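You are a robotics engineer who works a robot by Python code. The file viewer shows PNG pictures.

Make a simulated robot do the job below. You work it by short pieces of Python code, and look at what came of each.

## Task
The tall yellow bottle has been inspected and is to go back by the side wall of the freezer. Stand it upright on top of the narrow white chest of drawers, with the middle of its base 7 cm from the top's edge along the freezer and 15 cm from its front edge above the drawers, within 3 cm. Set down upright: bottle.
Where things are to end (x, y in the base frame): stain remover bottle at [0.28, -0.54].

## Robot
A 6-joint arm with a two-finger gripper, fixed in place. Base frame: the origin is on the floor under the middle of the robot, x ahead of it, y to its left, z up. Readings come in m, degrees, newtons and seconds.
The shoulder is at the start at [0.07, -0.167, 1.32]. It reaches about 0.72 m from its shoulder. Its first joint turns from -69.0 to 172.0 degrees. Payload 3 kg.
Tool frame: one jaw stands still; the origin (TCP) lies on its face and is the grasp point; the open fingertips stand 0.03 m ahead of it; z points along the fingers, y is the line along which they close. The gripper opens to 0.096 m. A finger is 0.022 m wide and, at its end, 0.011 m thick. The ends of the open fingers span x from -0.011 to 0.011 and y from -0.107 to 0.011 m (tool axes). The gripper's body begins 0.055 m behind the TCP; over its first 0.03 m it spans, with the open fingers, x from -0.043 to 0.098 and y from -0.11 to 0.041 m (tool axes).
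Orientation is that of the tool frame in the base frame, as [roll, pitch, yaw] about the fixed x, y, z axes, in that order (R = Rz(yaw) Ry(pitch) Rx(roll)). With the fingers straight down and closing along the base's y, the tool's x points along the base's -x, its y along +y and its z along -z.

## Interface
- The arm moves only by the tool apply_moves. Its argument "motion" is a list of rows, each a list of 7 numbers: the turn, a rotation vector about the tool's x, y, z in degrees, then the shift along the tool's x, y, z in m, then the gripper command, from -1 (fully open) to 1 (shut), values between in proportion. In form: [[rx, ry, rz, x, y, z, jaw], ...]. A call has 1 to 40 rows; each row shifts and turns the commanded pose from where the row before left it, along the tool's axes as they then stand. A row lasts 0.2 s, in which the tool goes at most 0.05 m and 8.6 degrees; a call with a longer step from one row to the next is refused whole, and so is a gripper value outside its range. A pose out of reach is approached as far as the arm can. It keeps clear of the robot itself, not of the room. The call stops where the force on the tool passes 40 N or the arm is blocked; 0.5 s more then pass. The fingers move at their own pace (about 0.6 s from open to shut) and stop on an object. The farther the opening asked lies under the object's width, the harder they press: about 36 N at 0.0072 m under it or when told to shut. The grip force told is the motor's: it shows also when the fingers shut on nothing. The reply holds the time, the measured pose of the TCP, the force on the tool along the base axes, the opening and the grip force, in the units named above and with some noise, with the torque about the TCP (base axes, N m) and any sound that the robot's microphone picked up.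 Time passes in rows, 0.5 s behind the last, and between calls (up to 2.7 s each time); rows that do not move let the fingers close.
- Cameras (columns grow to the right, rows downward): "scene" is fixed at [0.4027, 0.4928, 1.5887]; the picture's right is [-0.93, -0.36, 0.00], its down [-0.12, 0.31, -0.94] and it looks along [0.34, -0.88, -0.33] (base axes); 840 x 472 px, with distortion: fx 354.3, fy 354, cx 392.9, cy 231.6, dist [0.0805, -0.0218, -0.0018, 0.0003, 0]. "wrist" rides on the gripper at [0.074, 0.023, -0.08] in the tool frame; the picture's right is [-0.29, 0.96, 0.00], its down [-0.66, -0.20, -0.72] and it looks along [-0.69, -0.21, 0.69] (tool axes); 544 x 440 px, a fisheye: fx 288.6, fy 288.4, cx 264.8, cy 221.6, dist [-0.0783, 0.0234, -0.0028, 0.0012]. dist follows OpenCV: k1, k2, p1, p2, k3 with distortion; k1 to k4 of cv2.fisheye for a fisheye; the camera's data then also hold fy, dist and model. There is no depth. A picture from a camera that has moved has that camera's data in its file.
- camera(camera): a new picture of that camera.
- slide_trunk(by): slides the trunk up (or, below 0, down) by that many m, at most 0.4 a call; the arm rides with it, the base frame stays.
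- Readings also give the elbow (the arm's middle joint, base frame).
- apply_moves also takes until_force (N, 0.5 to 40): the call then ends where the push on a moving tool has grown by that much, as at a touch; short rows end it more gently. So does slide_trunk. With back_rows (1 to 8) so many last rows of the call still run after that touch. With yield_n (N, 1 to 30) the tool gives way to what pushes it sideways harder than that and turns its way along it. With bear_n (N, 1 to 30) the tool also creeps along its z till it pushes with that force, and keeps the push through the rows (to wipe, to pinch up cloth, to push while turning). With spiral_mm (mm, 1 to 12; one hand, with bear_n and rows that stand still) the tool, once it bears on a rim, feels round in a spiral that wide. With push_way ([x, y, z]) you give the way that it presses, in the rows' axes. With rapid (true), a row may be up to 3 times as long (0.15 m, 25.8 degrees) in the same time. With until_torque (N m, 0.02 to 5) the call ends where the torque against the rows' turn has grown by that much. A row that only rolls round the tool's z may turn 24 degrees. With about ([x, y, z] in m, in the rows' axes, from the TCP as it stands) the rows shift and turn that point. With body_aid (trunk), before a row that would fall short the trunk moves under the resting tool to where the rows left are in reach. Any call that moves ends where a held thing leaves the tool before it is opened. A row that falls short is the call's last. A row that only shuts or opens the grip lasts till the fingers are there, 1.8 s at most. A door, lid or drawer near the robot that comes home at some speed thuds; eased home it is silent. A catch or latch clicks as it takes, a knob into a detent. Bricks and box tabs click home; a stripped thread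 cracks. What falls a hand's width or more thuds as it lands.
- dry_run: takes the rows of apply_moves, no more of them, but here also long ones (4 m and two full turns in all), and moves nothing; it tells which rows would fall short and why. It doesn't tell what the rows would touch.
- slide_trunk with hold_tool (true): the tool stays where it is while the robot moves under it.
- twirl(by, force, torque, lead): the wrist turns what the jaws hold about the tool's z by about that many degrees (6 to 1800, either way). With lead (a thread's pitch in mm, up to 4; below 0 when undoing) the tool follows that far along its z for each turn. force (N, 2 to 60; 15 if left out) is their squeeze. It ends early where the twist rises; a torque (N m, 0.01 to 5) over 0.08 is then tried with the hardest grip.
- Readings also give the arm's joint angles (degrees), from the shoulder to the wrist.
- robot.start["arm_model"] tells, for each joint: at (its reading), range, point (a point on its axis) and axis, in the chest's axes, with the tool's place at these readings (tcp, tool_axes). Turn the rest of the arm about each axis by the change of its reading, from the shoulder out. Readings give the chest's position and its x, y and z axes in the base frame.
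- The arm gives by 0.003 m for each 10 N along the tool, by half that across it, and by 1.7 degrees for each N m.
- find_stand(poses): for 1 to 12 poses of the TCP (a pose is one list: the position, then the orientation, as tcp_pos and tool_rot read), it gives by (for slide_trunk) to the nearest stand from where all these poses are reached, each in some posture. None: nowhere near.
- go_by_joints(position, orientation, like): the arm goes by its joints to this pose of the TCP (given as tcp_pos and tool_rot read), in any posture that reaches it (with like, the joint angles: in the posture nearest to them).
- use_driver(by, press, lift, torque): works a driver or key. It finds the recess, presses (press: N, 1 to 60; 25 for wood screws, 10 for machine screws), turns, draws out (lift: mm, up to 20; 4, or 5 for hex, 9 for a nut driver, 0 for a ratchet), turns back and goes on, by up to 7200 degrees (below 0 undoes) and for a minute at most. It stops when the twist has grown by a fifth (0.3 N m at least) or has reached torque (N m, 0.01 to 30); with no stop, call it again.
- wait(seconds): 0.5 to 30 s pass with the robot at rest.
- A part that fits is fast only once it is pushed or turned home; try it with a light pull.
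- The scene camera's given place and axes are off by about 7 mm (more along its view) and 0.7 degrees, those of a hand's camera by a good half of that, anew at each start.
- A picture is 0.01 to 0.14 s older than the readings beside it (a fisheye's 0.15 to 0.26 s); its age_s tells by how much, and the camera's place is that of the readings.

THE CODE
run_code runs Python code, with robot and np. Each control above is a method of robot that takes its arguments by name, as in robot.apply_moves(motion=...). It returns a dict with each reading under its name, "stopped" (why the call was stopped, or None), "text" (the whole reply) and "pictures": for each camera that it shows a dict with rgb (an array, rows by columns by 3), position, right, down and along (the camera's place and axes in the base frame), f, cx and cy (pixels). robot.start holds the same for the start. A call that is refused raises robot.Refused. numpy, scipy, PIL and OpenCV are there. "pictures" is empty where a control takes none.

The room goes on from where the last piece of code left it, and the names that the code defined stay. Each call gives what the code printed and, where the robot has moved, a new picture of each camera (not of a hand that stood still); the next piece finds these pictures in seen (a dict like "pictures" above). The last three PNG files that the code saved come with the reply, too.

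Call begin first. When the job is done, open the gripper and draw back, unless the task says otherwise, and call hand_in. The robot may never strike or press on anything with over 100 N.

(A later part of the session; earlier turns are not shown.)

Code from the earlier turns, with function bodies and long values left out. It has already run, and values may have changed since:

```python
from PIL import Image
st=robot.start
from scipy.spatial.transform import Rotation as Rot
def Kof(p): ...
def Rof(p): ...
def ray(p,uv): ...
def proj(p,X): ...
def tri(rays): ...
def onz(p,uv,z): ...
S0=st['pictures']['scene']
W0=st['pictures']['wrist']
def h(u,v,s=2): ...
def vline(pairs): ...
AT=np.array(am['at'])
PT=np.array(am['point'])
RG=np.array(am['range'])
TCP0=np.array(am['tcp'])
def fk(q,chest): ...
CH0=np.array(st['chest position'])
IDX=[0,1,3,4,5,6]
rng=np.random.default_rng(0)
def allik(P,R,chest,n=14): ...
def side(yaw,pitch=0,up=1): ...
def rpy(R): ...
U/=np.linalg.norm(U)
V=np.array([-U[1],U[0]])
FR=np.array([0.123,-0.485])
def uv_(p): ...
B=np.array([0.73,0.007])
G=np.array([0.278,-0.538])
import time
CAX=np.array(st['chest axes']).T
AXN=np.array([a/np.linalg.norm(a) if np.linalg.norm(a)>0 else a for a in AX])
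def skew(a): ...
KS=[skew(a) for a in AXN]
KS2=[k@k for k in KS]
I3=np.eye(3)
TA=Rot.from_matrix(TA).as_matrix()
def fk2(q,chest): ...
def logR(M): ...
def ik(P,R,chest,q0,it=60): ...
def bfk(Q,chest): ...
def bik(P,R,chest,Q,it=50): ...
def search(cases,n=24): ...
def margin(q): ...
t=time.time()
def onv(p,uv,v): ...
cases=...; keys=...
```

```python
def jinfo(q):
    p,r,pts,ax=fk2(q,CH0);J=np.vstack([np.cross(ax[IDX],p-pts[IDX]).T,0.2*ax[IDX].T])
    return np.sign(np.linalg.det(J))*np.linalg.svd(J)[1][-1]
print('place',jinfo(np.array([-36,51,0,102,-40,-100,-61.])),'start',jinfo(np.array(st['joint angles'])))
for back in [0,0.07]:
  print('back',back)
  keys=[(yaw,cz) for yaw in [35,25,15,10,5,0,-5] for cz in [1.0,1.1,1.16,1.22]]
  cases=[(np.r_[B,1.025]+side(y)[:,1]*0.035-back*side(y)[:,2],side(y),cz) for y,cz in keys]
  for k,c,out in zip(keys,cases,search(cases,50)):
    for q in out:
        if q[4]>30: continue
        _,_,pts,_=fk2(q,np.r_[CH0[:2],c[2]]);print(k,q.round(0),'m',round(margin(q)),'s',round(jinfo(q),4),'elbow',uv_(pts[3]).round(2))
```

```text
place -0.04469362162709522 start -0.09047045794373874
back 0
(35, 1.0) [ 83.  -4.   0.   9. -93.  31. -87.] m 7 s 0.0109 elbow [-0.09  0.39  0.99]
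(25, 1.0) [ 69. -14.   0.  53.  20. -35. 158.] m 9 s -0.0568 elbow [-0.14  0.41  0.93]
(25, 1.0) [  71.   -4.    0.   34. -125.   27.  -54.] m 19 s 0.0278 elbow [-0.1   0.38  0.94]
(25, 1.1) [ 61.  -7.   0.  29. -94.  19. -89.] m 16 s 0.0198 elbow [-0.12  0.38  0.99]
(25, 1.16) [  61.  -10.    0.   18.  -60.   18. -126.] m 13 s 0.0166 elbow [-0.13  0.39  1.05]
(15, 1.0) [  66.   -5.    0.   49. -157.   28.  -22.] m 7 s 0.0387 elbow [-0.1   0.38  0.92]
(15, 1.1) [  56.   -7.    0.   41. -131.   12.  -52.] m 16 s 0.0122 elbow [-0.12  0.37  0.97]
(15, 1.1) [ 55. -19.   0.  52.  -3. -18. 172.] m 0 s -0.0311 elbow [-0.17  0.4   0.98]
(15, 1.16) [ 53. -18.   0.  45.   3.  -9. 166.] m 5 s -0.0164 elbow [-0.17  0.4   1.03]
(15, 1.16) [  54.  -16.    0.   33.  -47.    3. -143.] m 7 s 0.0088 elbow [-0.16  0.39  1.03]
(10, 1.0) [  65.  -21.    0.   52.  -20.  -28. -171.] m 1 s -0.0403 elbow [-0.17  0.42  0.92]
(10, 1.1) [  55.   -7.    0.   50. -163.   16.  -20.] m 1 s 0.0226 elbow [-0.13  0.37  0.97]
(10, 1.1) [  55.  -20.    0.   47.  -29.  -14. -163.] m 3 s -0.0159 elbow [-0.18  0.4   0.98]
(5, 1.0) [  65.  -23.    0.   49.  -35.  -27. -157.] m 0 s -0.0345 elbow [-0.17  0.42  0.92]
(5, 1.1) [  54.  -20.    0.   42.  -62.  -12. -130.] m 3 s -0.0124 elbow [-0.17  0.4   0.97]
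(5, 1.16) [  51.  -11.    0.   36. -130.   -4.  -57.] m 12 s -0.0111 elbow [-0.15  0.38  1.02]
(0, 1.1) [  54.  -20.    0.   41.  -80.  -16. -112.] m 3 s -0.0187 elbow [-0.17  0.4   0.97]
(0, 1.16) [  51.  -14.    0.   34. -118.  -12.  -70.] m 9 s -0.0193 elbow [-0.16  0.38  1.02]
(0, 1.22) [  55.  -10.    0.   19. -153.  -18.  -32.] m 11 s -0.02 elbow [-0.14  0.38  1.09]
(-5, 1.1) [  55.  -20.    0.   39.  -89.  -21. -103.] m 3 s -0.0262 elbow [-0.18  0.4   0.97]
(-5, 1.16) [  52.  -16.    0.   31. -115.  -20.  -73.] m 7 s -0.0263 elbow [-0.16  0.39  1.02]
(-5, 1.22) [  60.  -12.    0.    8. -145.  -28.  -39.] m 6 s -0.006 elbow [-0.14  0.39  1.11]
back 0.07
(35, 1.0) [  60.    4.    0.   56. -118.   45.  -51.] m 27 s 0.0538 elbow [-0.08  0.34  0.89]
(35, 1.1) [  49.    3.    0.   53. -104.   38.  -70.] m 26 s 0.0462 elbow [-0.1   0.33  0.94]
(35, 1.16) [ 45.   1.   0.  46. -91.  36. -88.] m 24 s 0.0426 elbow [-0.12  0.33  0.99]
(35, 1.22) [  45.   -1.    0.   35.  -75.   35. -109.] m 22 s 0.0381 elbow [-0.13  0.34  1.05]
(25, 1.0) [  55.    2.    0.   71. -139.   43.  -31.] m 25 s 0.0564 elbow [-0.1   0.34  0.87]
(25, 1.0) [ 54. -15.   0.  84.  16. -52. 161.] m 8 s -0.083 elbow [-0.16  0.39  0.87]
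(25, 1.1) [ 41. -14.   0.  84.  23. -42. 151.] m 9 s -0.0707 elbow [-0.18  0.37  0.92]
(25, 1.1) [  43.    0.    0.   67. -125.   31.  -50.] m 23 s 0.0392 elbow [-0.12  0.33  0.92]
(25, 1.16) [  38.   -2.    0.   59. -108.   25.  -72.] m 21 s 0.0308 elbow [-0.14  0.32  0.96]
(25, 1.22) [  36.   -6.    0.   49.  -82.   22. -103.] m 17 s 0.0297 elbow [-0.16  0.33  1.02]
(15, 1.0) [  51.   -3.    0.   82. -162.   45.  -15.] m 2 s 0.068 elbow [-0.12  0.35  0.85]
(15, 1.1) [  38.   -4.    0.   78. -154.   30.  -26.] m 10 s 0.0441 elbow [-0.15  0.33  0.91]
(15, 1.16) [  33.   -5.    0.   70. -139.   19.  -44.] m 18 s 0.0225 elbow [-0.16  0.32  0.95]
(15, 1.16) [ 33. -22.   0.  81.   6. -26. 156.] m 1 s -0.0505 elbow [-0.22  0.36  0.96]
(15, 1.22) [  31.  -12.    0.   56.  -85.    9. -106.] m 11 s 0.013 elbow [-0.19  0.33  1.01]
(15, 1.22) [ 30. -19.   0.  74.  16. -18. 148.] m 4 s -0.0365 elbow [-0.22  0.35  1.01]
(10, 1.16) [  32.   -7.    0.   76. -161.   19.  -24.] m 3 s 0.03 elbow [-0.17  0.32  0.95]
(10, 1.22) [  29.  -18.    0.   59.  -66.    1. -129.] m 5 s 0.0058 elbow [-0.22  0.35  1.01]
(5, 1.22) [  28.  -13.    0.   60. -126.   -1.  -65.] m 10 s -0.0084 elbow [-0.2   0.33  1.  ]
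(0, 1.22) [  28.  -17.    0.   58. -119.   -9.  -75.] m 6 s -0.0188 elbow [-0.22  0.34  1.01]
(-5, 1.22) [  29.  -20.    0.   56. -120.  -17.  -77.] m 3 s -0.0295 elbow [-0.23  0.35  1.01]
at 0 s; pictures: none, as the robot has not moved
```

```python
BOX={'freezer':([0.03,-0.9,0],[0.76,0.0,1.70]),'chest':([-0.01,0,0],[0.46,0.385,0.99]),'knobs':([-0.045,0.15,0],[0,0.23,0.9]),'dryer':([-0.04,0.39,0],[0.75,1.8,0.915]),'panel':([0.52,0.39,0],[0.8,1.8,1.5])}
def uvN(P): P=np.atleast_2d(P);return np.c_[(P[:,:2]-FR)@U,(P[:,:2]-FR)@V,P[:,2]]
def spheres(q,chest):
    p,r,pts,ax=fk2(q,chest);S=[]
    def seg(a,b,rad,n,name):
        for s in np.linspace(0,1,n): S.append((a+(b-a)*s,rad,name))
    seg(pts[1],pts[3],0.07,5,'upper');seg(pts[3],pts[4],0.06,3,'elbow')
    w=pts[4]+ax[4]*((pts[5]-pts[4])@ax[4]);seg(pts[4],w,0.05,5,'fore');seg(w,pts[5],0.05,2,'wrist');seg(pts[5],p-0.11*r[:,2],0.05,3,'wrist')
    for x in(-0.043,0.043):
        for y in(-0.11,-0.035,0.041):
            for z in(-0.055,-0.10): S.append((p+r@[x,y,z],0.003,'body'))
    S.append((p+r@[0.08,0.023,-0.085],0.03,'cam'))
    for y in(0.005,-0.101):
        for z in(-0.03,0,0.025): S.append((p+r@[0,y,z],0.01,'finger'))
    return S
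def clear(q,chest,bottle=True):
    S=spheres(q,chest);P=np.array([s[0] for s in S]);rad=np.array([s[1] for s in S]);Q=uvN(P);out={}
    for n,(lo,hi) in BOX.items():
        d=np.linalg.norm(np.maximum(0,np.maximum(np.array(lo)-Q,Q-np.array(hi))),axis=1)-rad;i=d.argmin();out[n]=(round(float(d[i]),3),S[i][2])
    if bottle:
        d=np.hypot(np.maximum(0,np.linalg.norm(P[:,:2]-B,axis=1)-0.036),np.maximum(0,P[:,2]-1.2))-rad;i=d.argmin();out['bottle']=(round(float(d[i]),3),S[i][2])
    return out
def worst(c): k=min(c,key=lambda k:c[k][0]);return k,c[k]
q0=np.array(st['joint angles'])
Pv=np.array([0.56,-0.13,1.15]);Rv=side(-15)
qv,e=ik(Pv,Rv,CH0,[20,-5,0,75,-110,-15,-80]);print(qv,e,jinfo(qv),rpy(Rv))
for s in np.linspace(0,1,13):
    q=q0+(qv-q0)*s;p,r,_,_=fk2(q,CH0);line=np.array(st['tcp_pos'])+(Pv-st['tcp_pos'])*s
    print(round(s,2),q.round(0),p.round(3),r[:,2].round(2),worst(clear(q,CH0)))
```

```text
solution.py:74: UserWarning: Gimbal lock detected. Setting third angle to zero since it is not possible to uniquely determine all angles.
[   5.9095  -23.        0.       93.7593  -81.6407  -16.2272 -125.2789] 0.013594982062437502 -0.020558657632088972 [165. -90.   0.]
0.0 [  -1.  145.    0.  103.  -36.   78. -172.] [ 0.355 -0.243  1.309] [ 0.  0. -1.] ('freezer', (0.122, 'upper'))
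0.08 [  -1.  131.    0.  103.  -40.   70. -168.] [ 0.385 -0.251  1.293] [ 0.17  0.19 -0.97] ('freezer', (0.077, 'upper'))
0.17 [  -0.  117.    0.  102.  -44.   62. -164.] [ 0.414 -0.255  1.279] [ 0.33  0.37 -0.87] ('freezer', (0.04, 'elbow'))
0.25 [   1.  103.    0.  101.  -48.   54. -160.] [ 0.442 -0.257  1.265] [ 0.47  0.5  -0.72] ('freezer', (0.018, 'elbow'))
0.33 [   1.   89.    0.  100.  -51.   47. -156.] [ 0.468 -0.257  1.253] [ 0.61  0.58 -0.54] ('freezer', (0.011, 'elbow'))
0.42 [   2.   75.    0.   99.  -55.   39. -153.] [ 0.491 -0.256  1.24 ] [ 0.72  0.6  -0.35] ('freezer', (0.02, 'elbow'))
0.5 [   2.   61.    0.   99.  -59.   31. -149.] [ 0.512 -0.253  1.227] [ 0.82  0.55 -0.16] ('freezer', (0.044, 'elbow'))
0.58 [   3.   47.    0.   98.  -63.   23. -145.] [ 0.529 -0.247  1.212] [ 0.89  0.46 -0.  ] ('freezer', (0.082, 'elbow'))
0.67 [   4.   33.    0.   97.  -67.   15. -141.] [ 0.543 -0.237  1.197] [0.94 0.32 0.11] ('chest', (0.055, 'elbow'))
0.75 [   4.   19.    0.   96.  -70.    7. -137.] [ 0.553 -0.222  1.181] [0.97 0.16 0.17] ('chest', (0.044, 'fore'))
0.83 [   5.    5.    0.   95.  -74.   -1. -133.] [ 0.56  -0.201  1.167] [ 0.98 -0.    0.17] ('chest', (0.041, 'fore'))
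0.92 [   5.   -9.    0.   95.  -78.   -8. -129.] [ 0.562 -0.173  1.155] [ 0.98 -0.15  0.12] ('chest', (0.074, 'fore'))
1.0 [   6.  -23.    0.   94.  -82.  -16. -125.] [ 0.56  -0.14   1.149] [ 0.96 -0.26  0.01] ('bottle', (0.086, 'finger'))
at 0 s; pictures: none, as the robot has not moved
```

```python
import warnings;warnings.filterwarnings('ignore')
Pv=np.array([0.61,-0.10,1.16]);Rv=side(-10)
qv,e=ik(Pv,Rv,CH0,[20,-5,0,75,-110,-15,-80]);print(qv,e,jinfo(qv))
WP=[q0,np.array([35,120,0,118,-50,60,-155.]),np.array([48,85,0,118,-60,45,-140.]),np.array([45,45,0,108,-75,25,-120.]),np.array([35,10,0,85,-100,-12,-95.]),qv]
for a,b in zip(WP[:-1],WP[1:]):
    for s in np.linspace(0,1,5)[1:]:
        q=a+(b-a)*s;p,r,_,_=fk2(q,CH0)
        print(round(s,2),q.round(0),p.round(3),r[:,2].round(2),round(jinfo(q),3),worst(clear(q,CH0)))
print('carry')
SH=np.array([0.071,-0.167]);CHH=np.r_[CH0[:2],1.36]
def polar(P): d=P[:2]-SH;return np.degrees(np.arctan2(d[1],d[0])),np.linalg.norm(d)
Pa=np.r_[B,1.36-0.175]+side(0)[:,1]*0.035;Pb=np.r_[G,1.125]+side(-90)[:,1]*0.035
(a0,r0),(a1,r1)=polar(Pa),polar(Pb);q=np.array([51,-14,0,34,-118,-12,-70.])
for s in np.linspace(0,1,16):
    a=a0+(a1-a0)*s;r=r0+(r1-r0)*s;yaw=-90*s;P=np.r_[SH+r*np.array([np.cos(np.radians(a)),np.sin(np.radians(a))]),Pa[2]+(Pb[2]-Pa[2])*s]
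    q,e=ik(P,side(yaw),CHH,q);print(round(s,2),q.round(0),round(e,4),round(jinfo(q),3),uv_(P-side(yaw)[:,1]*0.035).round(3),worst(clear(q,CHH,False)))
```

```text
[  16.9629  -23.        0.       81.4976  -79.3058  -16.2264 -124.6817] 0.004498830691109747 -0.020329660264534435
0.25 [   8.  138.    0.  107.  -40.   73. -168.] [ 0.358 -0.24   1.331] [ 0.19  0.06 -0.98] -0.08 ('freezer', (0.105, 'elbow'))
0.5 [  17.  132.    0.  111.  -43.   69. -164.] [ 0.359 -0.231  1.355] [ 0.38  0.14 -0.92] -0.069 ('freezer', (0.089, 'elbow'))
0.75 [  26.  126.    0.  114.  -47.   64. -159.] [ 0.358 -0.218  1.382] [ 0.55  0.21 -0.81] -0.058 ('freezer', (0.079, 'elbow'))
1.0 [  35.  120.    0.  118.  -50.   60. -155.] [ 0.352 -0.201  1.414] [ 0.69  0.3  -0.66] -0.048 ('freezer', (0.075, 'elbow'))
0.25 [  38.  111.    0.  118.  -52.   56. -151.] [ 0.36  -0.19   1.434] [ 0.74  0.42 -0.53] -0.038 ('freezer', (0.055, 'elbow'))
0.5 [  42.  102.    0.  118.  -55.   52. -148.] [ 0.364 -0.179  1.457] [ 0.76  0.53 -0.37] -0.028 ('freezer', (0.04, 'elbow'))
0.75 [  45.   94.    0.  118.  -58.   49. -144.] [ 0.364 -0.168  1.482] [ 0.75  0.62 -0.2 ] -0.018 ('freezer', (0.031, 'upper'))
1.0 [  48.   85.    0.  118.  -60.   45. -140.] [ 0.36  -0.158  1.509] [ 0.72  0.7  -0.03] -0.006 ('freezer', (0.016, 'upper'))
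0.25 [  47.   75.    0.  116.  -64.   40. -135.] [ 0.379 -0.162  1.526] [0.68 0.72 0.14] 0.009 ('freezer', (0.016, 'upper'))
0.5 [  46.   65.    0.  113.  -68.   35. -130.] [ 0.4   -0.168  1.538] [0.65 0.7  0.31] 0.026 ('freezer', (0.035, 'upper'))
0.75 [  46.   55.    0.  110.  -71.   30. -125.] [ 0.421 -0.175  1.545] [0.62 0.64 0.45] 0.042 ('freezer', (0.066, 'upper'))
1.0 [  45.   45.    0.  108.  -75.   25. -120.] [ 0.444 -0.181  1.547] [0.6  0.56 0.57] 0.041 ('freezer', (0.102, 'upper'))
0.25 [  42.   36.    0.  102.  -81.   16. -114.] [ 0.495 -0.211  1.528] [0.66 0.36 0.66] 0.026 ('chest', (0.123, 'upper'))
0.5 [  40.   28.    0.   96.  -88.    6. -108.] [ 0.541 -0.234  1.492] [0.72 0.15 0.67] 0.01 ('chest', (0.104, 'upper'))
0.75 [  38.   19.    0.   91.  -94.   -3. -101.] [ 0.58  -0.245  1.441] [ 0.77 -0.04  0.63] -0.005 ('chest', (0.095, 'upper'))
1.0 [  35.   10.    0.   85. -100.  -12.  -95.] [ 0.609 -0.242  1.381] [ 0.81 -0.21  0.55] -0.02 ('chest', (0.095, 'elbow'))
0.25 [  30.    2.    0.   84.  -95.  -13. -102.] [ 0.62  -0.213  1.323] [ 0.87 -0.23  0.43] -0.02 ('chest', (0.087, 'elbow'))
0.5 [  26.   -6.    0.   83.  -90.  -14. -110.] [ 0.624 -0.181  1.266] [ 0.93 -0.23  0.29] -0.02 ('bottle', (0.086, 'finger'))
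0.75 [  21.  -15.    0.   82.  -84.  -15. -117.] [ 0.62  -0.144  1.211] [ 0.97 -0.21  0.15] -0.02 ('bottle', (0.04, 'finger'))
1.0 [  17.  -23.    0.   81.  -79.  -16. -125.] [ 0.61  -0.104  1.159] [ 0.98 -0.18  0.  ] -0.02 ('bottle', (0.033, 'finger'))
carry
0.0 [  53.  -11.    0.   26. -142.  -14.  -43.] 0.0 -0.023 [0.074 0.778 1.185] ('chest', (0.158, 'elbow'))
0.07 [  46.   -8.    0.   37. -126.  -14.  -59.] 0.0 -0.024 [0.115 0.732 1.181] ('chest', (0.131, 'elbow'))
0.13 [  41.   -5.    0.   44. -112.  -16.  -71.] 0.0 -0.025 [0.151 0.683 1.177] ('chest', (0.112, 'elbow'))
0.2 [  36.   -2.    0.   51. -100.  -19.  -80.] 0.0 -0.027 [0.181 0.632 1.173] ('chest', (0.094, 'fore'))
0.27 [ 31.   2.   0.  57. -91. -23. -87.] 0.0 -0.031 [0.206 0.58  1.169] ('chest', (0.078, 'fore'))
0.33 [ 27.   6.   0.  63. -84. -27. -90.] 0.0 -0.036 [0.225 0.528 1.165] ('chest', (0.068, 'fore'))
0.4 [ 22.  11.   0.  68. -79. -32. -92.] 0.0 -0.041 [0.238 0.475 1.161] ('chest', (0.062, 'fore'))
0.47 [ 17.  15.   0.  73. -74. -38. -92.] 0.0 -0.048 [0.246 0.422 1.157] ('chest', (0.058, 'fore'))
0.53 [ 12.  20.   0.  78. -70. -44. -91.] 0.0 -0.056 [0.249 0.371 1.153] ('chest', (0.055, 'fore'))
0.6 [  6.  25.   0.  82. -66. -51. -89.] 0.0 -0.064 [0.247 0.321 1.149] ('chest', (0.052, 'fore'))
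0.67 [ -0.  30.   0.  86. -62. -58. -86.] 0.0 -0.072 [0.24  0.272 1.145] ('chest', (0.048, 'fore'))
0.73 [ -7.  35.   0.  90. -58. -66. -82.] 0.0 -0.077 [0.228 0.227 1.141] ('chest', (0.044, 'fore'))
0.8 [-15.  40.   0.  94. -54. -75. -78.] 0.0 -0.072 [0.213 0.183 1.137] ('chest', (0.041, 'fore'))
0.87 [-22.  45.   0.  98. -49. -84. -73.] 0.0 -0.061 [0.194 0.143 1.133] ('chest', (0.038, 'fore'))
0.93 [-31.  50.   0. 101. -43. -93. -67.] 0.0 -0.048 [0.171 0.107 1.129] ('chest', (0.037, 'fore'))
1.0 [ -39.   55.    0.  105.  -36. -102.  -60.] 0.0 -0.035 [0.146 0.074 1.125] ('freezer', (0.018, 'finger'))
at 0 s; pictures: none, as the robot has not moved
```

```python
last=dict(st)
def show(r):
    global last;last=r
    print({k:r[k] for k in ['stopped','clock','tcp_pos','tool_rot','contact_force','ft_torque','finger_gap','gripper_force','joint angles','chest position'] if k in r})
    extra=[l for l in r['text'].split('\n') if l.split(':')[0] not in st]
    if extra: print(extra)
def curR(): return Rot.from_euler('xyz',last['tool_rot'],degrees=True).as_matrix()
def curP(): return np.array(last['tcp_pos'])
def chest(): return np.array(last['chest position'])
def goq(q):
    p,r,_,_=fk2(np.array(q,float),chest())
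    show(robot.go_by_joints(position=[float(x) for x in p],orientation=[float(x) for x in rpy(r)],like=[float(x) for x in q]))
WP=[q0,np.array([25,120,0,114,-48,62,-158.]),np.array([30,85,0,114,-55,50,-140.]),np.array([32,40,0,98,-75,25,-115.]),np.array([33,12,0,72,-85,-25,-90.])]
for a,b in zip(WP[:-1],WP[1:]):
    for s in np.linspace(0,1,5)[1:]:
        q=a+(b-a)*s;p,r,_,_=fk2(q,CH0)
        print(round(s,2),q.round(0),p.round(3),r[:,2].round(2),round(jinfo(q),3),worst(clear(q,CH0)))
goq(WP[1])
```

```text
0.25 [   5.  138.    0.  106.  -39.   74. -169.] [ 0.36  -0.241  1.322] [ 0.15  0.07 -0.99] -0.081 ('freezer', (0.105, 'elbow'))
0.5 [  12.  132.    0.  109.  -42.   70. -165.] [ 0.365 -0.236  1.337] [ 0.3   0.14 -0.94] -0.071 ('freezer', (0.086, 'elbow'))
0.75 [  18.  126.    0.  111.  -45.   66. -162.] [ 0.368 -0.226  1.356] [ 0.44  0.22 -0.87] -0.061 ('freezer', (0.072, 'elbow'))
1.0 [  25.  120.    0.  114.  -48.   62. -158.] [ 0.37  -0.214  1.378] [ 0.57  0.3  -0.77] -0.051 ('freezer', (0.062, 'elbow'))
0.25 [  26.  111.    0.  114.  -50.   59. -154.] [ 0.381 -0.204  1.383] [ 0.6   0.43 -0.67] -0.041 ('freezer', (0.043, 'elbow'))
0.5 [  28.  102.    0.  114.  -52.   56. -149.] [ 0.391 -0.194  1.39 ] [ 0.63  0.54 -0.56] -0.03 ('freezer', (0.032, 'elbow'))
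0.75 [  29.   94.    0.  114.  -53.   53. -144.] [ 0.399 -0.183  1.4  ] [ 0.64  0.64 -0.43] -0.019 ('freezer', (0.024, 'elbow'))
1.0 [  30.   85.    0.  114.  -55.   50. -140.] [ 0.406 -0.172  1.411] [ 0.64  0.71 -0.29] -0.007 ('freezer', (0.016, 'upper'))
0.25 [  30.   74.    0.  110.  -60.   44. -134.] [ 0.44  -0.185  1.426] [ 0.69  0.72 -0.07] 0.011 ('freezer', (0.018, 'upper'))
0.5 [  31.   62.    0.  106.  -65.   38. -128.] [ 0.473 -0.2    1.434] [0.73 0.67 0.12] 0.033 ('freezer', (0.037, 'upper'))
0.75 [  32.   51.    0.  102.  -70.   31. -121.] [ 0.505 -0.212  1.433] [0.77 0.58 0.28] 0.049 ('freezer', (0.069, 'upper'))
1.0 [  32.   40.    0.   98.  -75.   25. -115.] [ 0.537 -0.218  1.423] [0.79 0.46 0.4 ] 0.041 ('chest', (0.108, 'upper'))
0.25 [  32.   33.    0.   92.  -78.   12. -109.] [ 0.575 -0.26   1.407] [0.85 0.22 0.47] 0.022 ('chest', (0.096, 'upper'))
0.5 [  32.   26.    0.   85.  -80.    0. -102.] [ 0.605 -0.296  1.373] [ 0.88 -0.04  0.47] 0.003 ('chest', (0.089, 'upper'))
0.75 [ 33.  19.   0.  78. -82. -12. -96.] [ 0.626 -0.32   1.325] [ 0.88 -0.28  0.4 ] -0.016 ('chest', (0.082, 'elbow'))
1.0 [ 33.  12.   0.  72. -85. -25. -90.] [ 0.636 -0.328  1.269] [ 0.83 -0.48  0.28] -0.033 ('chest', (0.068, 'elbow'))
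{'stopped': None, 'clock': 1.9, 'tcp_pos': [0.3702, -0.2145, 1.3767], 'tool_rot': [157.5, 33.7, 171.2], 'contact_force': [0.0, 0.0, 0.6], 'ft_torque': [-0.02, 0.01, -0.02], 'finger_gap': 0.0959, 'gripper_force': 0.0, 'joint angles': [24.4, 120.2, 0.0, 114.9, -48.8, 61.0, -157.2], 'chest position': [0.0009, -0.0027, 1.3237]}
at 2 s; pictures: scene, wrist
```

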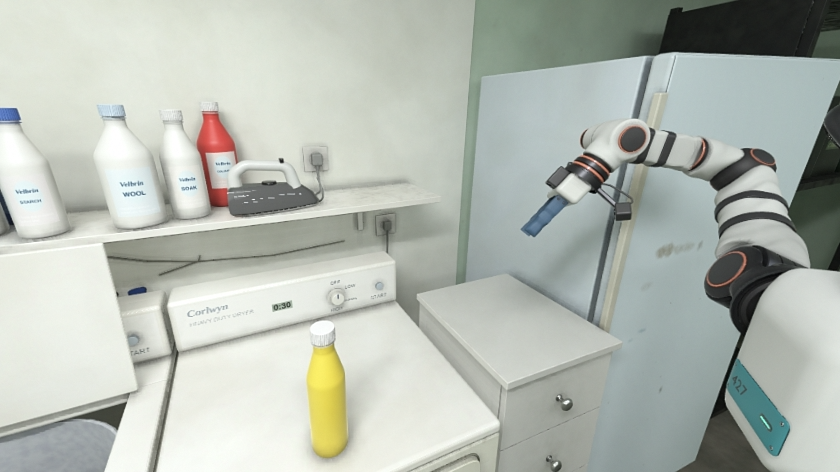

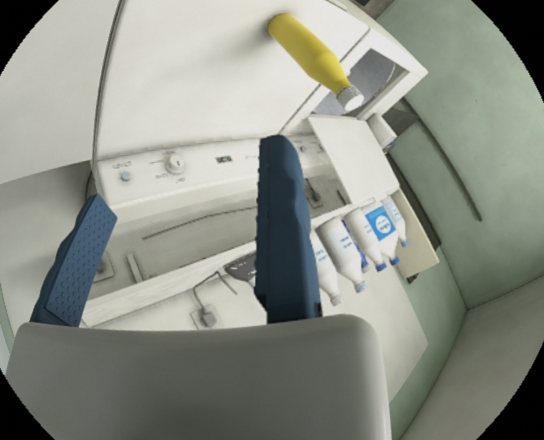

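```python
W1=seen['wrist']
goq([29,100,0,114,-52,55,-148]);print(last['elbow'],uv_(np.array(last['elbow'])))
```

```text
{'stopped': None, 'clock': 3.1, 'tcp_pos': [0.3912, -0.1904, 1.3999], 'tool_rot': [127.4, 33.6, 154.5], 'contact_force': [-0.9, 0.4, 0.2], 'ft_torque': [0.01, -0.03, -0.03], 'finger_gap': 0.0959, 'gripper_force': 0.0, 'joint angles': [28.4, 99.8, 0.0, 115.0, -52.9, 54.0, -147.2], 'chest position': [0.0008, -0.0027, 1.3237]}
[0.0693, -0.4279, 1.3721] [-0.0784  0.0016  1.3721]
at 3 s; pictures: scene, wrist
```

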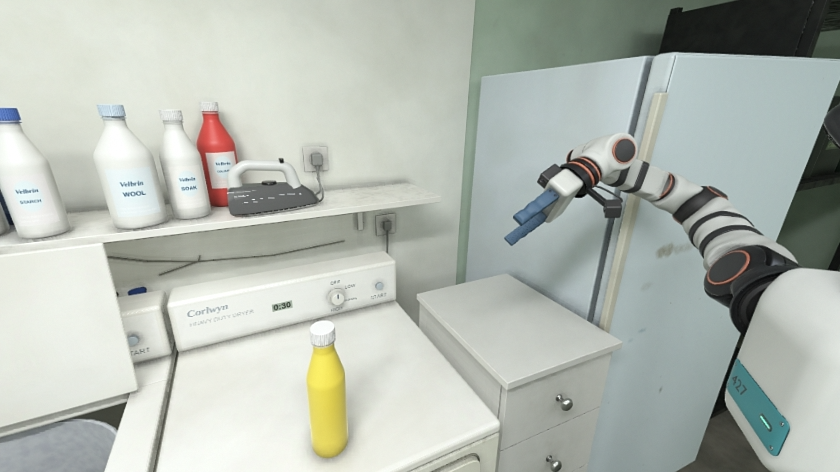

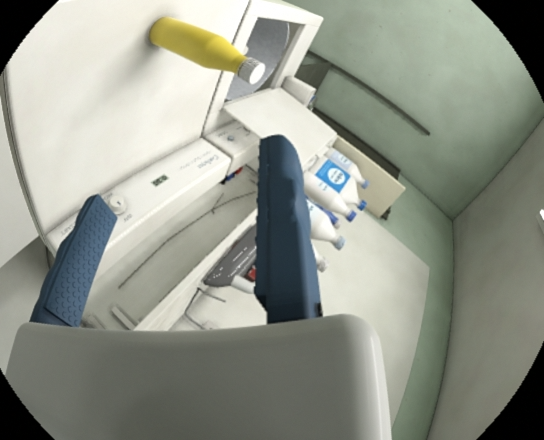

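```python
W2=seen['wrist']
goq(WP[3])
Pv=np.array([0.665,-0.20,1.20]);Rv=side(-22)
qv,e=ik(Pv,Rv,chest(),[36,-2,0,51,-100,-19,-80]);print(qv,e,jinfo(qv))
a=np.array(last['joint angles'])
for s in np.linspace(0,1,7)[1:]:
    q=a+(qv-a)*s;p,r,_,_=fk2(q,chest())
    print(round(s,2),q.round(0),p.round(3),r[:,2].round(2),round(jinfo(q),3),worst(clear(q,chest())))
```

```text
Traceback (most recent call last):
  File "code14", line 3, in <module>
    goq(WP[3])
    ~~~^^^^^^^
  File "code12", line 13, in goq
    show(robot.go_by_joints(position=[float(x) for x in p],orientation=[float(x) for x in rpy(r)],like=[float(x) for x in q]))
         ~~~~~~~~~~~~~~~~~~^^^^^^^^^^^^^^^^^^^^^^^^^^^^^^^^^^^^^^^^^^^^^^^^^^^^^^^^^^^^^^^^^^^^^^^^^^^^^^^^^^^^^^^^^^^^^^^^^^
Refused: it found no way there; nothing moved
at 3 s; pictures: scene, wrist
```

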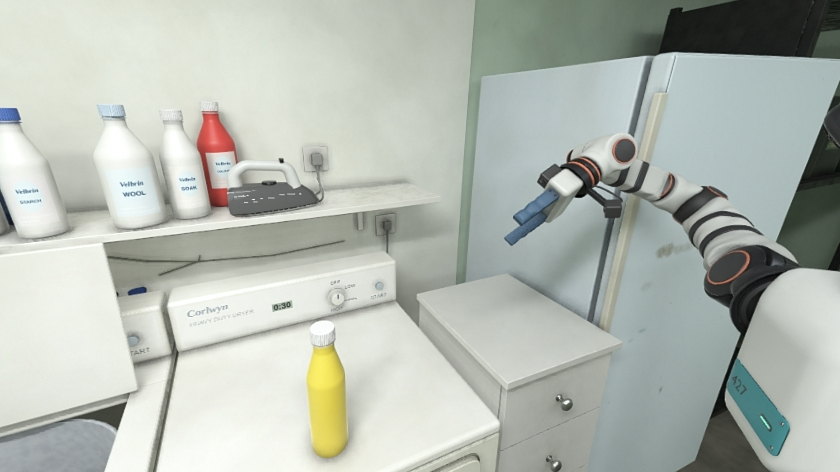

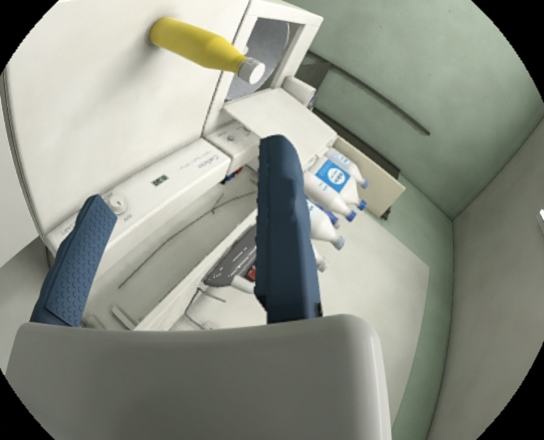

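```python
def pose6(P,R): return [float(x) for x in np.r_[P,rpy(R)]]
p,r,_,_=fk2(WP[3],chest())
print('wp3',robot.find_stand(poses=[pose6(p,r)])['text'])
Pv=np.array([0.665,-0.20,1.20]);Rv=side(-22)
print('view',robot.find_stand(poses=[pose6(Pv,Rv)])['text'])
print('pick',robot.find_stand(poses=[pose6(np.r_[B,1.025]+side(0)[:,1]*0.035,side(0))])['text'])
print('place',robot.find_stand(poses=[pose6(np.r_[G,1.10]+side(-90)[:,1]*0.035,side(-90))])['text'])
qv,e=ik(Pv,Rv,chest(),[36,-2,0,51,-100,-19,-80]);print(qv,e,jinfo(qv))
a=np.array(last['joint angles'])
for s in np.linspace(0,1,11)[1:]:
    q=a+(qv-a)*s;p,r,_,_=fk2(q,chest())
    print(round(s,2),q.round(0),p.round(3),r[:,2].round(2),round(jinfo(q),3),worst(clear(q,chest())))
```

```text
wp3 by: 0.0
view by: -0.1
pick by: -0.3
place by: 0.0
[  34.0008   -9.3165    0.       68.3144  -73.432   -28.2521 -117.3226] 2.6775139282929865e-06 -0.03580090187976738
0.1 [  29.   89.    0.  110.  -55.   46. -144.] [ 0.427 -0.2    1.425] [ 0.73  0.64 -0.26] -0.012 ('freezer', (0.019, 'elbow'))
0.2 [  30.   78.    0.  106.  -57.   38. -141.] [ 0.459 -0.223  1.448] [ 0.78  0.63 -0.01] 0.006 ('freezer', (0.016, 'upper'))
0.3 [  30.   67.    0.  101.  -59.   29. -138.] [ 0.491 -0.251  1.458] [0.81 0.54 0.21] 0.025 ('freezer', (0.028, 'upper'))
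0.4 [  31.   56.    0.   96.  -61.   21. -135.] [ 0.523 -0.281  1.452] [0.84 0.4  0.37] 0.036 ('freezer', (0.054, 'upper'))
0.5 [  31.   45.    0.   92.  -63.   13. -132.] [ 0.555 -0.306  1.431] [0.86 0.23 0.46] 0.027 ('freezer', (0.09, 'upper'))
0.6 [  32.   34.    0.   87.  -65.    5. -129.] [ 0.586 -0.319  1.396] [0.88 0.05 0.48] 0.014 ('chest', (0.097, 'upper'))
0.7 [  32.   23.    0.   82.  -67.   -4. -126.] [ 0.615 -0.317  1.35 ] [ 0.9  -0.12  0.42] 0.001 ('chest', (0.088, 'upper'))
0.8 [  33.   13.    0.   78.  -69.  -12. -123.] [ 0.64  -0.297  1.298] [ 0.92 -0.25  0.32] -0.012 ('chest', (0.076, 'elbow'))
0.9 [  33.    2.    0.   73.  -71.  -20. -120.] [ 0.657 -0.257  1.246] [ 0.93 -0.33  0.17] -0.024 ('chest', (0.08, 'elbow'))
1.0 [  34.   -9.    0.   68.  -73.  -28. -117.] [ 0.665 -0.2    1.2  ] [ 0.93 -0.37 -0.  ] -0.036 ('bottle', (0.07, 'finger'))
at 3 s; pictures: scene, wrist
```

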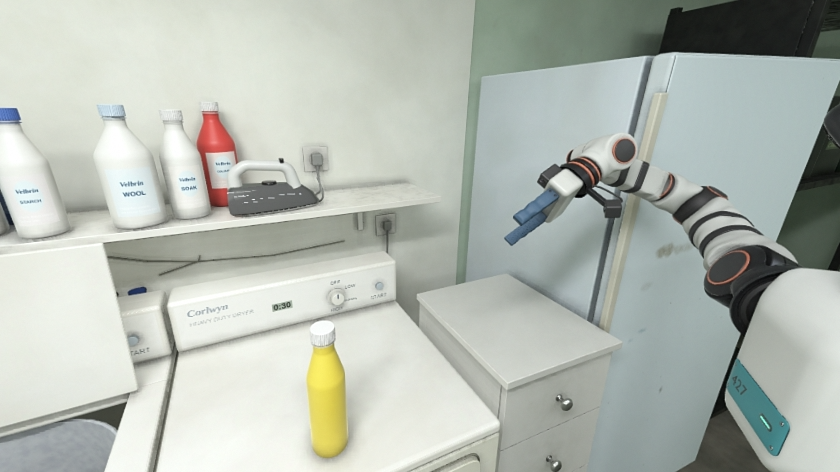

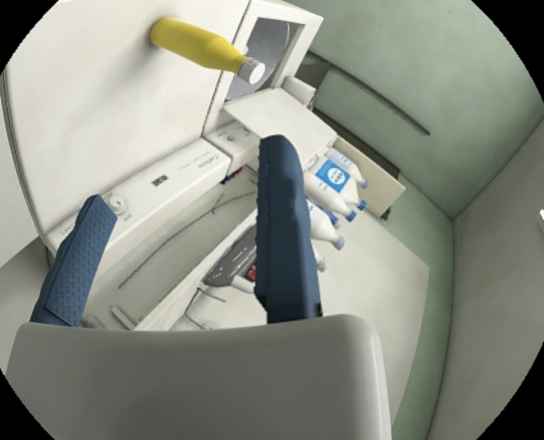

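```python
def rows_through(poses,jaw,P0=None,R0=None):
    P0=curP() if P0 is None else P0;R0=curR() if R0 is None else R0;rows=[]
    for P,R in poses:
        rows.append([float(x) for x in np.r_[np.degrees(Rot.from_matrix(R0.T@R).as_rotvec()),R0.T@(P-P0),jaw]]);P0,R0=P,R
    return rows
def line(P,R,step=0.02,ang=4,P0=None,R0=None):
    P0=curP() if P0 is None else P0;R0=curR() if R0 is None else R0
    rv=Rot.from_matrix(R0.T@R).as_rotvec();n=max(1,int(np.ceil(max(np.linalg.norm(P-P0)/step,np.degrees(np.linalg.norm(rv))/ang))))
    return [(P0+(P-P0)*s,R0@Rot.from_rotvec(rv*s).as_matrix()) for s in np.arange(1,n+1)/n]
print(robot.dry_run(motion=rows_through([(Pv,Rv)],-1))['text'])
p,r,_,_=fk2(WP[3],chest())
print(robot.dry_run(motion=rows_through([(p,r)],-1))['text'])
for yaw in [35,25,20,15,10,5,0,-5]:
    print(yaw,robot.find_stand(poses=[pose6(np.r_[B,1.025]+side(yaw)[:,1]*0.035,side(yaw))])['text'])
```

```text
would fall short: row 1 (row 1: the arm can't take that pose from this posture; short by 0.318 m and 145.0 degrees; another posture of the arm reaches the last pose; with body_aid the robot looks for a place from which the rows are in reach)
every row is in reach
35 by: None
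25 by: -0.3
20 by: -0.3
15 by: -0.3
10 by: -0.3
5 by: -0.2
0 by: -0.3
-5 by: -0.3
at 3 s; pictures: scene, wrist
```

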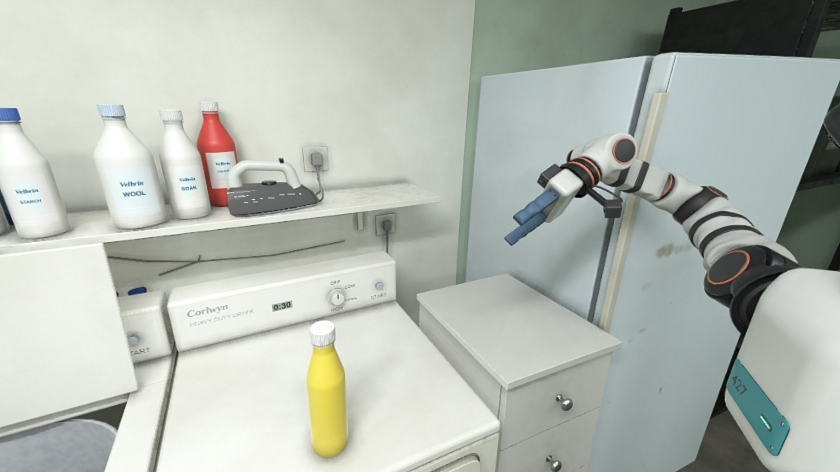

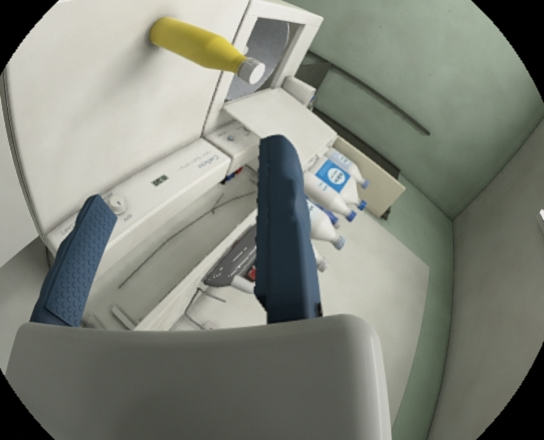

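```python
Pv=np.array([0.62,-0.30,1.25]);Rv=side(-35)
qv,e=ik(Pv,Rv,chest(),[30,5,0,75,-70,-40,-110]);print(qv,e,jinfo(qv))
a=np.array(last['joint angles'])
for s in np.linspace(0,1,11)[1:]:
    q=a+(qv-a)*s;p,r,_,_=fk2(q,chest())
    d=Pv-curP();dev=np.linalg.norm(np.cross(p-curP(),d/np.linalg.norm(d)))
    print(round(s,2),q.round(0),p.round(3),round(dev,3),round(jinfo(q),3),worst(clear(q,chest())))
try: goq(qv)
except robot.Refused as ex: print('refused',ex)
```

```text
[  33.7176   -1.1067    0.       82.6121  -58.8366  -42.8883 -130.6673] 8.613505976599761e-08 -0.05459391215952449
0.1 [  29.   90.    0.  112.  -53.   44. -146.] [ 0.421 -0.191  1.429] 0.041 -0.013 ('freezer', (0.02, 'elbow'))
0.2 [  29.   80.    0.  109.  -54.   35. -144.] [ 0.447 -0.208  1.46 ] 0.082 0.002 ('freezer', (0.015, 'upper'))
0.3 [  30.   70.    0.  105.  -55.   25. -142.] [ 0.472 -0.235  1.481] 0.117 0.017 ('freezer', (0.024, 'upper'))
0.4 [  31.   59.    0.  102.  -55.   15. -141.] [ 0.496 -0.268  1.488] 0.143 0.027 ('freezer', (0.045, 'upper'))
0.5 [  31.   49.    0.   99.  -56.    6. -139.] [ 0.52  -0.302  1.48 ] 0.159 0.019 ('freezer', (0.076, 'upper'))
0.6 [  32.   39.    0.   96.  -56.   -4. -137.] [ 0.545 -0.331  1.454] 0.16 0.004 ('chest', (0.106, 'upper'))
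0.7 [  32.   29.    0.   92.  -57.  -14. -136.] [ 0.569 -0.348  1.415] 0.145 -0.012 ('chest', (0.091, 'upper'))
0.8 [  33.   19.    0.   89.  -58.  -24. -134.] [ 0.591 -0.351  1.364] 0.112 -0.027 ('chest', (0.088, 'upper'))
0.9 [  33.    9.    0.   86.  -58.  -33. -132.] [ 0.609 -0.335  1.307] 0.063 -0.042 ('chest', (0.09, 'elbow'))
1.0 [  34.   -1.    0.   83.  -59.  -43. -131.] [ 0.62 -0.3   1.25] 0.0 -0.055 ('chest', (0.099, 'elbow'))
refused it found no way there; nothing moved
at 3 s; pictures: scene, wrist
```

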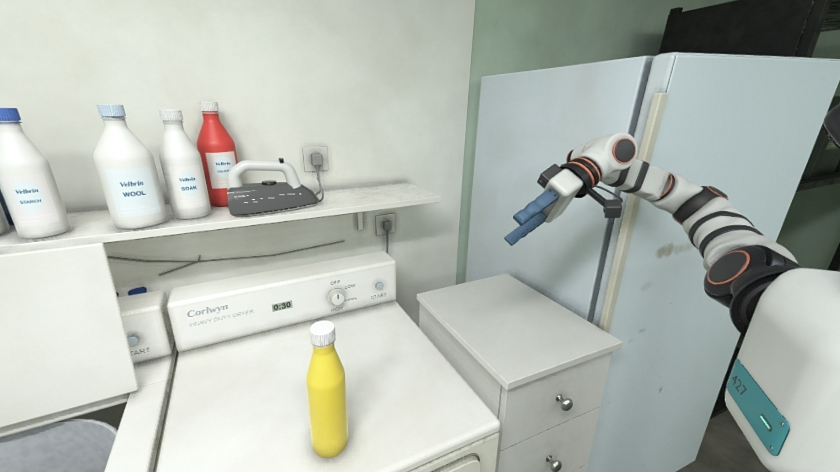

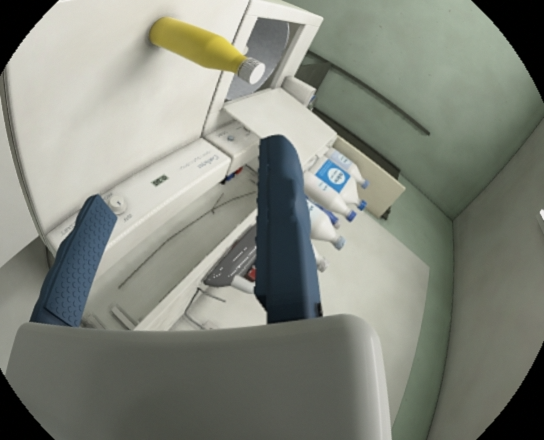

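```python
Sx=seen['scene']
for px in [(1350,105),(1450,108),(1560,113),(1678,120)]:
    print(px,uv_(onz(S0,h(*px),1.683)).round(3))
Image.fromarray(Sx['rgb']).crop((560,60,840,360)).resize((1120,1200),Image.BICUBIC).save('e.png')
for j1 in [-60,-30,0,30,60,90]:
    for j4 in [80,110,135]:
        best=(9,)
        for j2 in range(50,125,5):
            q=np.array([j1,j2,0,j4,-55,40,-140.]);_,_,pts,_=fk2(q,chest())
            d=min(np.linalg.norm(uv_(pts[3]+(pts[4]-pts[3])*s)[:2]-[0.055,-0.005]) for s in (0,.5,1))
            if d<best[0]: best=(round(d,3),j2,uv_(pts[3]).round(3),uv_(pts[4]).round(3))
        print(j1,j4,best)
```

```text
(1350, 105) [ 0.056 -0.002  1.683]
(1450, 108) [ 0.049 -0.158  1.683]
(1560, 113) [ 0.05  -0.375  1.683]
(1678, 120) [ 0.055 -0.675  1.683]
-60 80 (np.float64(0.059), 95, array([-0.054,  0.026,  1.306]), array([0.005, 0.027, 1.241]))
-60 110 (np.float64(0.103), 95, array([-0.054,  0.026,  1.306]), array([-0.025,  0.059,  1.23 ]))
-60 135 (np.float64(0.108), 100, array([-0.042,  0.042,  1.318]), array([-0.047,  0.093,  1.246]))
-30 80 (np.float64(0.057), 90, array([-0.06 ,  0.018,  1.305]), array([0.017, 0.037, 1.266]))
-30 110 (np.float64(0.102), 95, array([-0.052,  0.027,  1.325]), array([-0.001,  0.084,  1.28 ]))
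-30 135 (np.float64(0.11), 100, array([-0.047,  0.037,  1.344]), array([-0.029,  0.111,  1.299]))
0 80 (np.float64(0.059), 90, array([-0.057,  0.021,  1.319]), array([0.027, 0.047, 1.319]))
0 110 (np.float64(0.101), 90, array([-0.057,  0.021,  1.319]), array([0.002, 0.086, 1.319]))
0 135 (np.float64(0.115), 90, array([-0.057,  0.021,  1.319]), array([-0.03 ,  0.105,  1.319]))
30 80 (np.float64(0.057), 90, array([-0.06 ,  0.018,  1.332]), array([0.017, 0.037, 1.371]))
30 110 (np.float64(0.102), 90, array([-0.06 ,  0.018,  1.332]), array([-0.008,  0.075,  1.376]))
30 135 (np.float64(0.11), 80, array([-0.047,  0.038,  1.293]), array([-0.029,  0.111,  1.338]))
60 80 (np.float64(0.059), 85, array([-0.054,  0.026,  1.331]), array([0.005, 0.027, 1.396]))
60 110 (np.float64(0.103), 85, array([-0.054,  0.026,  1.331]), array([-0.025,  0.059,  1.407]))
60 135 (np.float64(0.108), 80, array([-0.042,  0.042,  1.32 ]), array([-0.047,  0.093,  1.391]))
90 80 (np.float64(0.068), 75, array([-0.035,  0.056,  1.346]), array([0.001, 0.036, 1.424]))
90 110 (np.float64(0.109), 75, array([-0.035,  0.056,  1.346]), array([-0.038,  0.058,  1.434]))
90 135 (np.float64(0.109), 75, array([-0.035,  0.056,  1.346]), array([-0.07 ,  0.076,  1.425]))
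at 3 s; pictures: e.png
```

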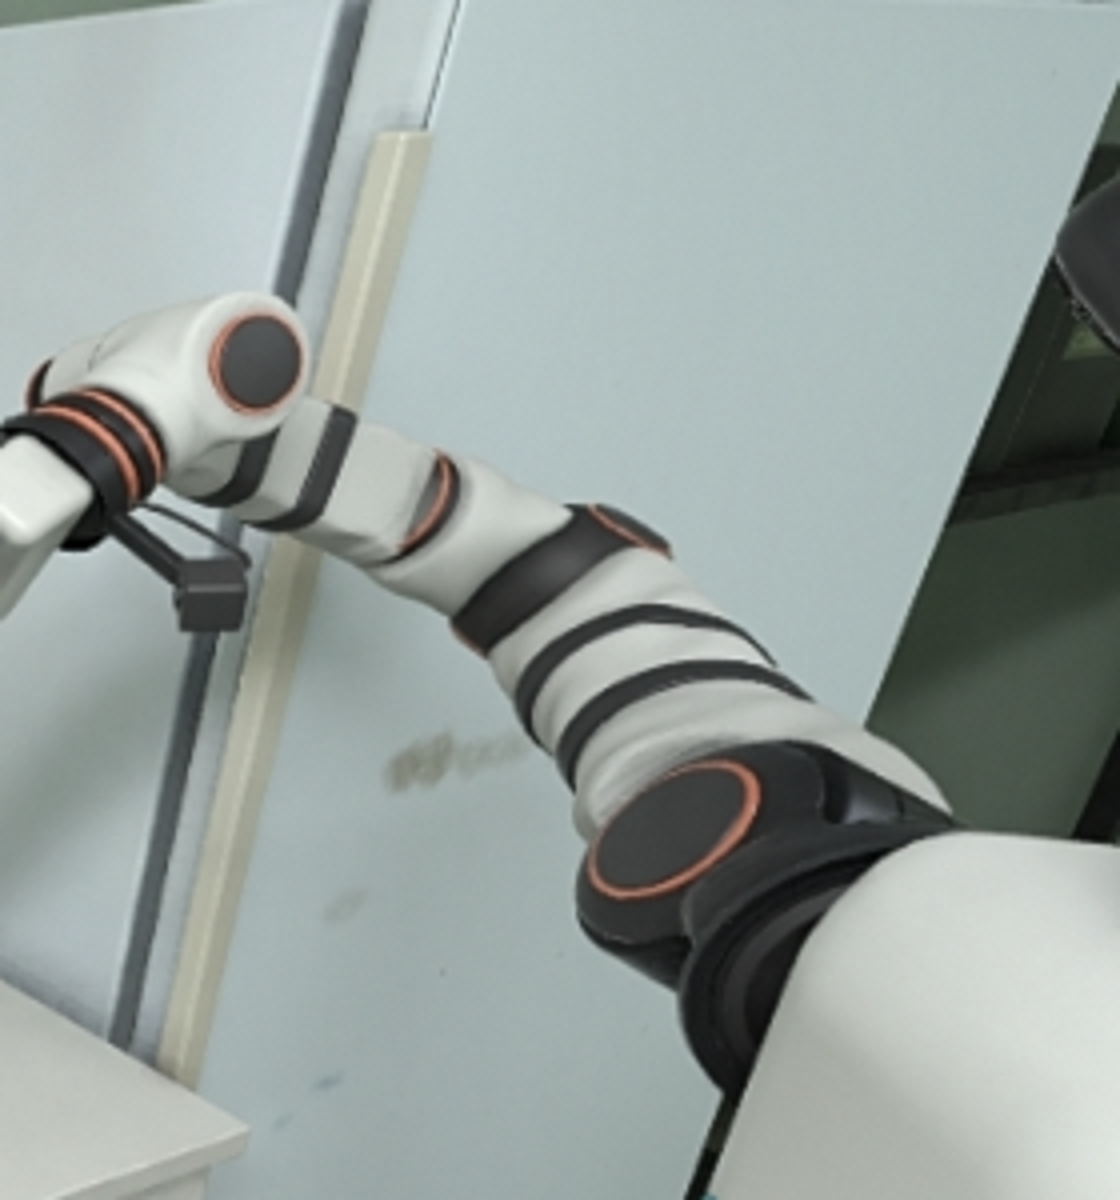

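```python
seq=[np.array(x,float) for x in [[25,100,0,128,-55,30,-145],[25,80,0,128,-55,15,-140],[25,55,0,122,-55,-15,-135]]]
a=np.array(last['joint angles'])
for b in seq:
    for s in (0.33,0.66,1):
        q=a+(b-a)*s;p,r,_,_=fk2(q,chest())
        print(round(s,2),q.round(0),p.round(3),r[:,2].round(2),round(jinfo(q),3),worst(clear(q,chest())))
    a=b
```

```text
0.33 [  27.  100.    0.  119.  -54.   46. -146.] [ 0.392 -0.164  1.397] [ 0.67  0.6  -0.43] -0.025 ('freezer', (0.034, 'elbow'))
0.66 [  26.  100.    0.  124.  -54.   38. -146.] [ 0.389 -0.141  1.4  ] [ 0.68  0.64 -0.36] -0.024 ('freezer', (0.036, 'upper'))
1 [  25.  100.    0.  128.  -55.   30. -145.] [ 0.382 -0.118  1.404] [ 0.68  0.68 -0.27] -0.023 ('freezer', (0.036, 'upper'))
0.33 [  25.   93.    0.  128.  -55.   25. -143.] [ 0.384 -0.113  1.425] [ 0.68  0.73 -0.12] -0.016 ('freezer', (0.025, 'upper'))
0.66 [  25.   87.    0.  128.  -55.   20. -142.] [ 0.386 -0.113  1.446] [0.66 0.75 0.04] -0.009 ('freezer', (0.018, 'upper'))
1 [  25.   80.    0.  128.  -55.   15. -140.] [ 0.386 -0.118  1.467] [0.64 0.74 0.21] -0.001 ('freezer', (0.016, 'upper'))
0.33 [  25.   72.    0.  126.  -55.    5. -138.] [ 0.399 -0.148  1.501] [0.65 0.62 0.44] 0.008 ('freezer', (0.021, 'upper'))
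0.66 [  25.   64.    0.  124.  -55.   -5. -137.] [ 0.412 -0.189  1.522] [0.65 0.43 0.63] 0.009 ('freezer', (0.035, 'upper'))
1 [  25.   55.    0.  122.  -55.  -15. -135.] [ 0.425 -0.237  1.528] [0.65 0.19 0.74] 0.001 ('freezer', (0.055, 'upper'))
at 3 s; pictures: none, as the robot has not moved
```

```python
try: goq(seq[0])
except robot.Refused as ex: print('refused',ex)
for j2 in (70,55):
  for j5 in (-55,-90):
    for j6 in (-60,-35,20,45):
        q=np.array([20,j2,0,126,j5,j6,-130.]);p,r,_,_=fk2(q,chest())
        print(q.round(0),p.round(3),r[:,2].round(2),round(jinfo(q),3),worst(clear(q,chest())))
```

```text
{'stopped': None, 'clock': 4.2, 'tcp_pos': [0.3811, -0.1183, 1.4039], 'tool_rot': [111.4, 41.3, 149.2], 'contact_force': [0.0, -0.1, -0.4], 'ft_torque': [-0.04, -0.04, -0.01], 'finger_gap': 0.0959, 'gripper_force': 0.1, 'joint angles': [24.0, 100.2, 0.0, 128.7, -55.7, 29.1, -144.9], 'chest position': [0.001, -0.0032, 1.3237]}
[  20.   70.    0.  126.  -55.  -60. -130.] [ 0.369 -0.332  1.553] [ 0.44 -0.34  0.83] -0.002 ('freezer', (0.024, 'upper'))
[  20.   70.    0.  126.  -55.  -35. -130.] [ 0.405 -0.258  1.543] [0.63 0.04 0.78] 0.001 ('freezer', (0.024, 'upper'))
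[  20.   70.    0.  126.  -55.   20. -130.] [ 0.402 -0.121  1.434] [0.61 0.76 0.2 ] 0.009 ('freezer', (0.024, 'upper'))
[  20.   70.    0.  126.  -55.   45. -130.] [ 0.364 -0.096  1.365] [ 0.41  0.9  -0.16] 0.007 ('freezer', (0.024, 'upper'))
[  20.   70.    0.  126.  -90.  -60. -130.] [ 0.302 -0.251  1.557] [ 0.07 -0.02  1.  ] -0.018 ('freezer', (0.024, 'upper'))
[  20.   70.    0.  126.  -90.  -35. -130.] [ 0.362 -0.199  1.536] [0.38 0.26 0.89] -0.019 ('freezer', (0.024, 'upper'))
[  20.   70.    0.  126.  -90.   20. -130.] [ 0.433 -0.126  1.393] [0.76 0.64 0.14] 0.023 ('freezer', (0.024, 'upper'))
[  20.   70.    0.  126.  -90.   45. -130.] [ 0.425 -0.127  1.311] [ 0.72  0.63 -0.3 ] 0.021 ('freezer', (0.024, 'upper'))
[  20.   55.    0.  126.  -55.  -60. -130.] [ 0.385 -0.357  1.509] [ 0.48 -0.5   0.73] -0.016 ('freezer', (0.054, 'upper'))
[  20.   55.    0.  126.  -55.  -35. -130.] [ 0.414 -0.28   1.518] [ 0.63 -0.09  0.77] -0.009 ('freezer', (0.054, 'upper'))
[  20.   55.    0.  126.  -55.   20. -130.] [ 0.398 -0.121  1.445] [0.55 0.74 0.39] 0.024 ('freezer', (0.054, 'upper'))
[  20.   55.    0.  126.  -55.   45. -130.] [ 0.357 -0.084  1.385] [0.33 0.94 0.07] 0.025 ('freezer', (0.054, 'upper'))
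[  20.   55.    0.  126.  -90.  -60. -130.] [ 0.311 -0.286  1.532] [ 0.08 -0.26  0.96] -0.032 ('freezer', (0.054, 'upper'))
[  20.   55.    0.  126.  -90.  -35. -130.] [ 0.366 -0.225  1.525] [0.37 0.07 0.93] -0.032 ('freezer', (0.054, 'upper'))
[  20.   55.    0.  126.  -90.   20. -130.] [ 0.429 -0.114  1.405] [0.7  0.65 0.29] 0.027 ('freezer', (0.054, 'upper'))
[  20.   55.    0.  126.  -90.   45. -130.] [ 0.42  -0.095  1.325] [ 0.65  0.75 -0.12] 0.039 ('freezer', (0.054, 'upper'))
at 4 s; pictures: scene, wrist
```

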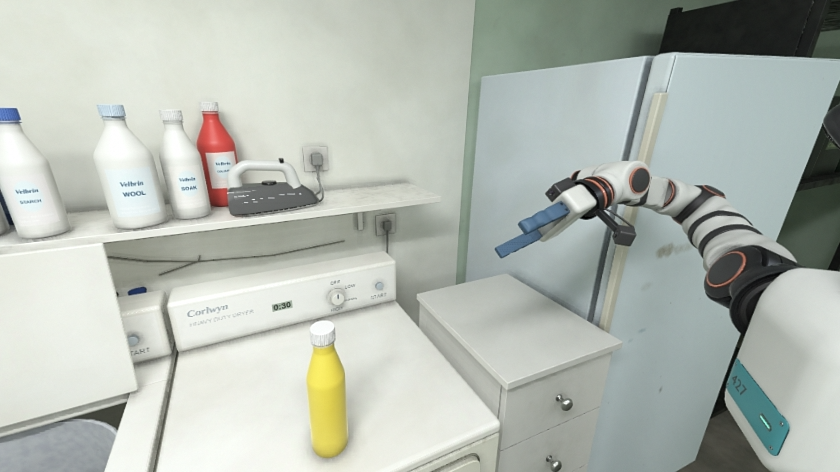

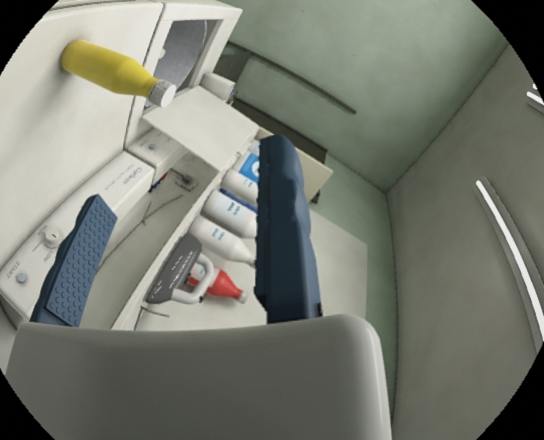

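```python
W3=seen['wrist']
b=np.array([20,55,0,126,-90,-35,-130.]);a=np.array(last['joint angles'])
for s in np.linspace(0,1,7)[1:]:
    q=a+(b-a)*s;p,r,_,_=fk2(q,chest());print(round(s,2),q.round(0),p.round(3),round(jinfo(q),3),worst(clear(q,chest())))
try: goq(b)
except robot.Refused as ex: print('refused',ex)
```

```text
0.17 [  23.   93.    0.  128.  -61.   18. -142.] [ 0.396 -0.117  1.429] -0.013 ('freezer', (0.023, 'upper'))
0.33 [  23.   85.    0.  128.  -67.    8. -140.] [ 0.403 -0.127  1.46 ] -0.001 ('freezer', (0.017, 'upper'))
0.5 [  22.   78.    0.  127.  -73.   -3. -137.] [ 0.403 -0.143  1.488] 0.006 ('freezer', (0.017, 'upper'))
0.67 [  21.   70.    0.  127.  -79.  -14. -135.] [ 0.396 -0.167  1.509] -0.004 ('freezer', (0.023, 'upper'))
0.83 [  21.   63.    0.  126.  -84.  -24. -132.] [ 0.383 -0.195  1.522] -0.019 ('freezer', (0.036, 'upper'))
1.0 [  20.   55.    0.  126.  -90.  -35. -130.] [ 0.366 -0.225  1.525] -0.032 ('freezer', (0.054, 'upper'))
refused it found no way there; nothing moved
at 4 s; pictures: scene, wrist
```

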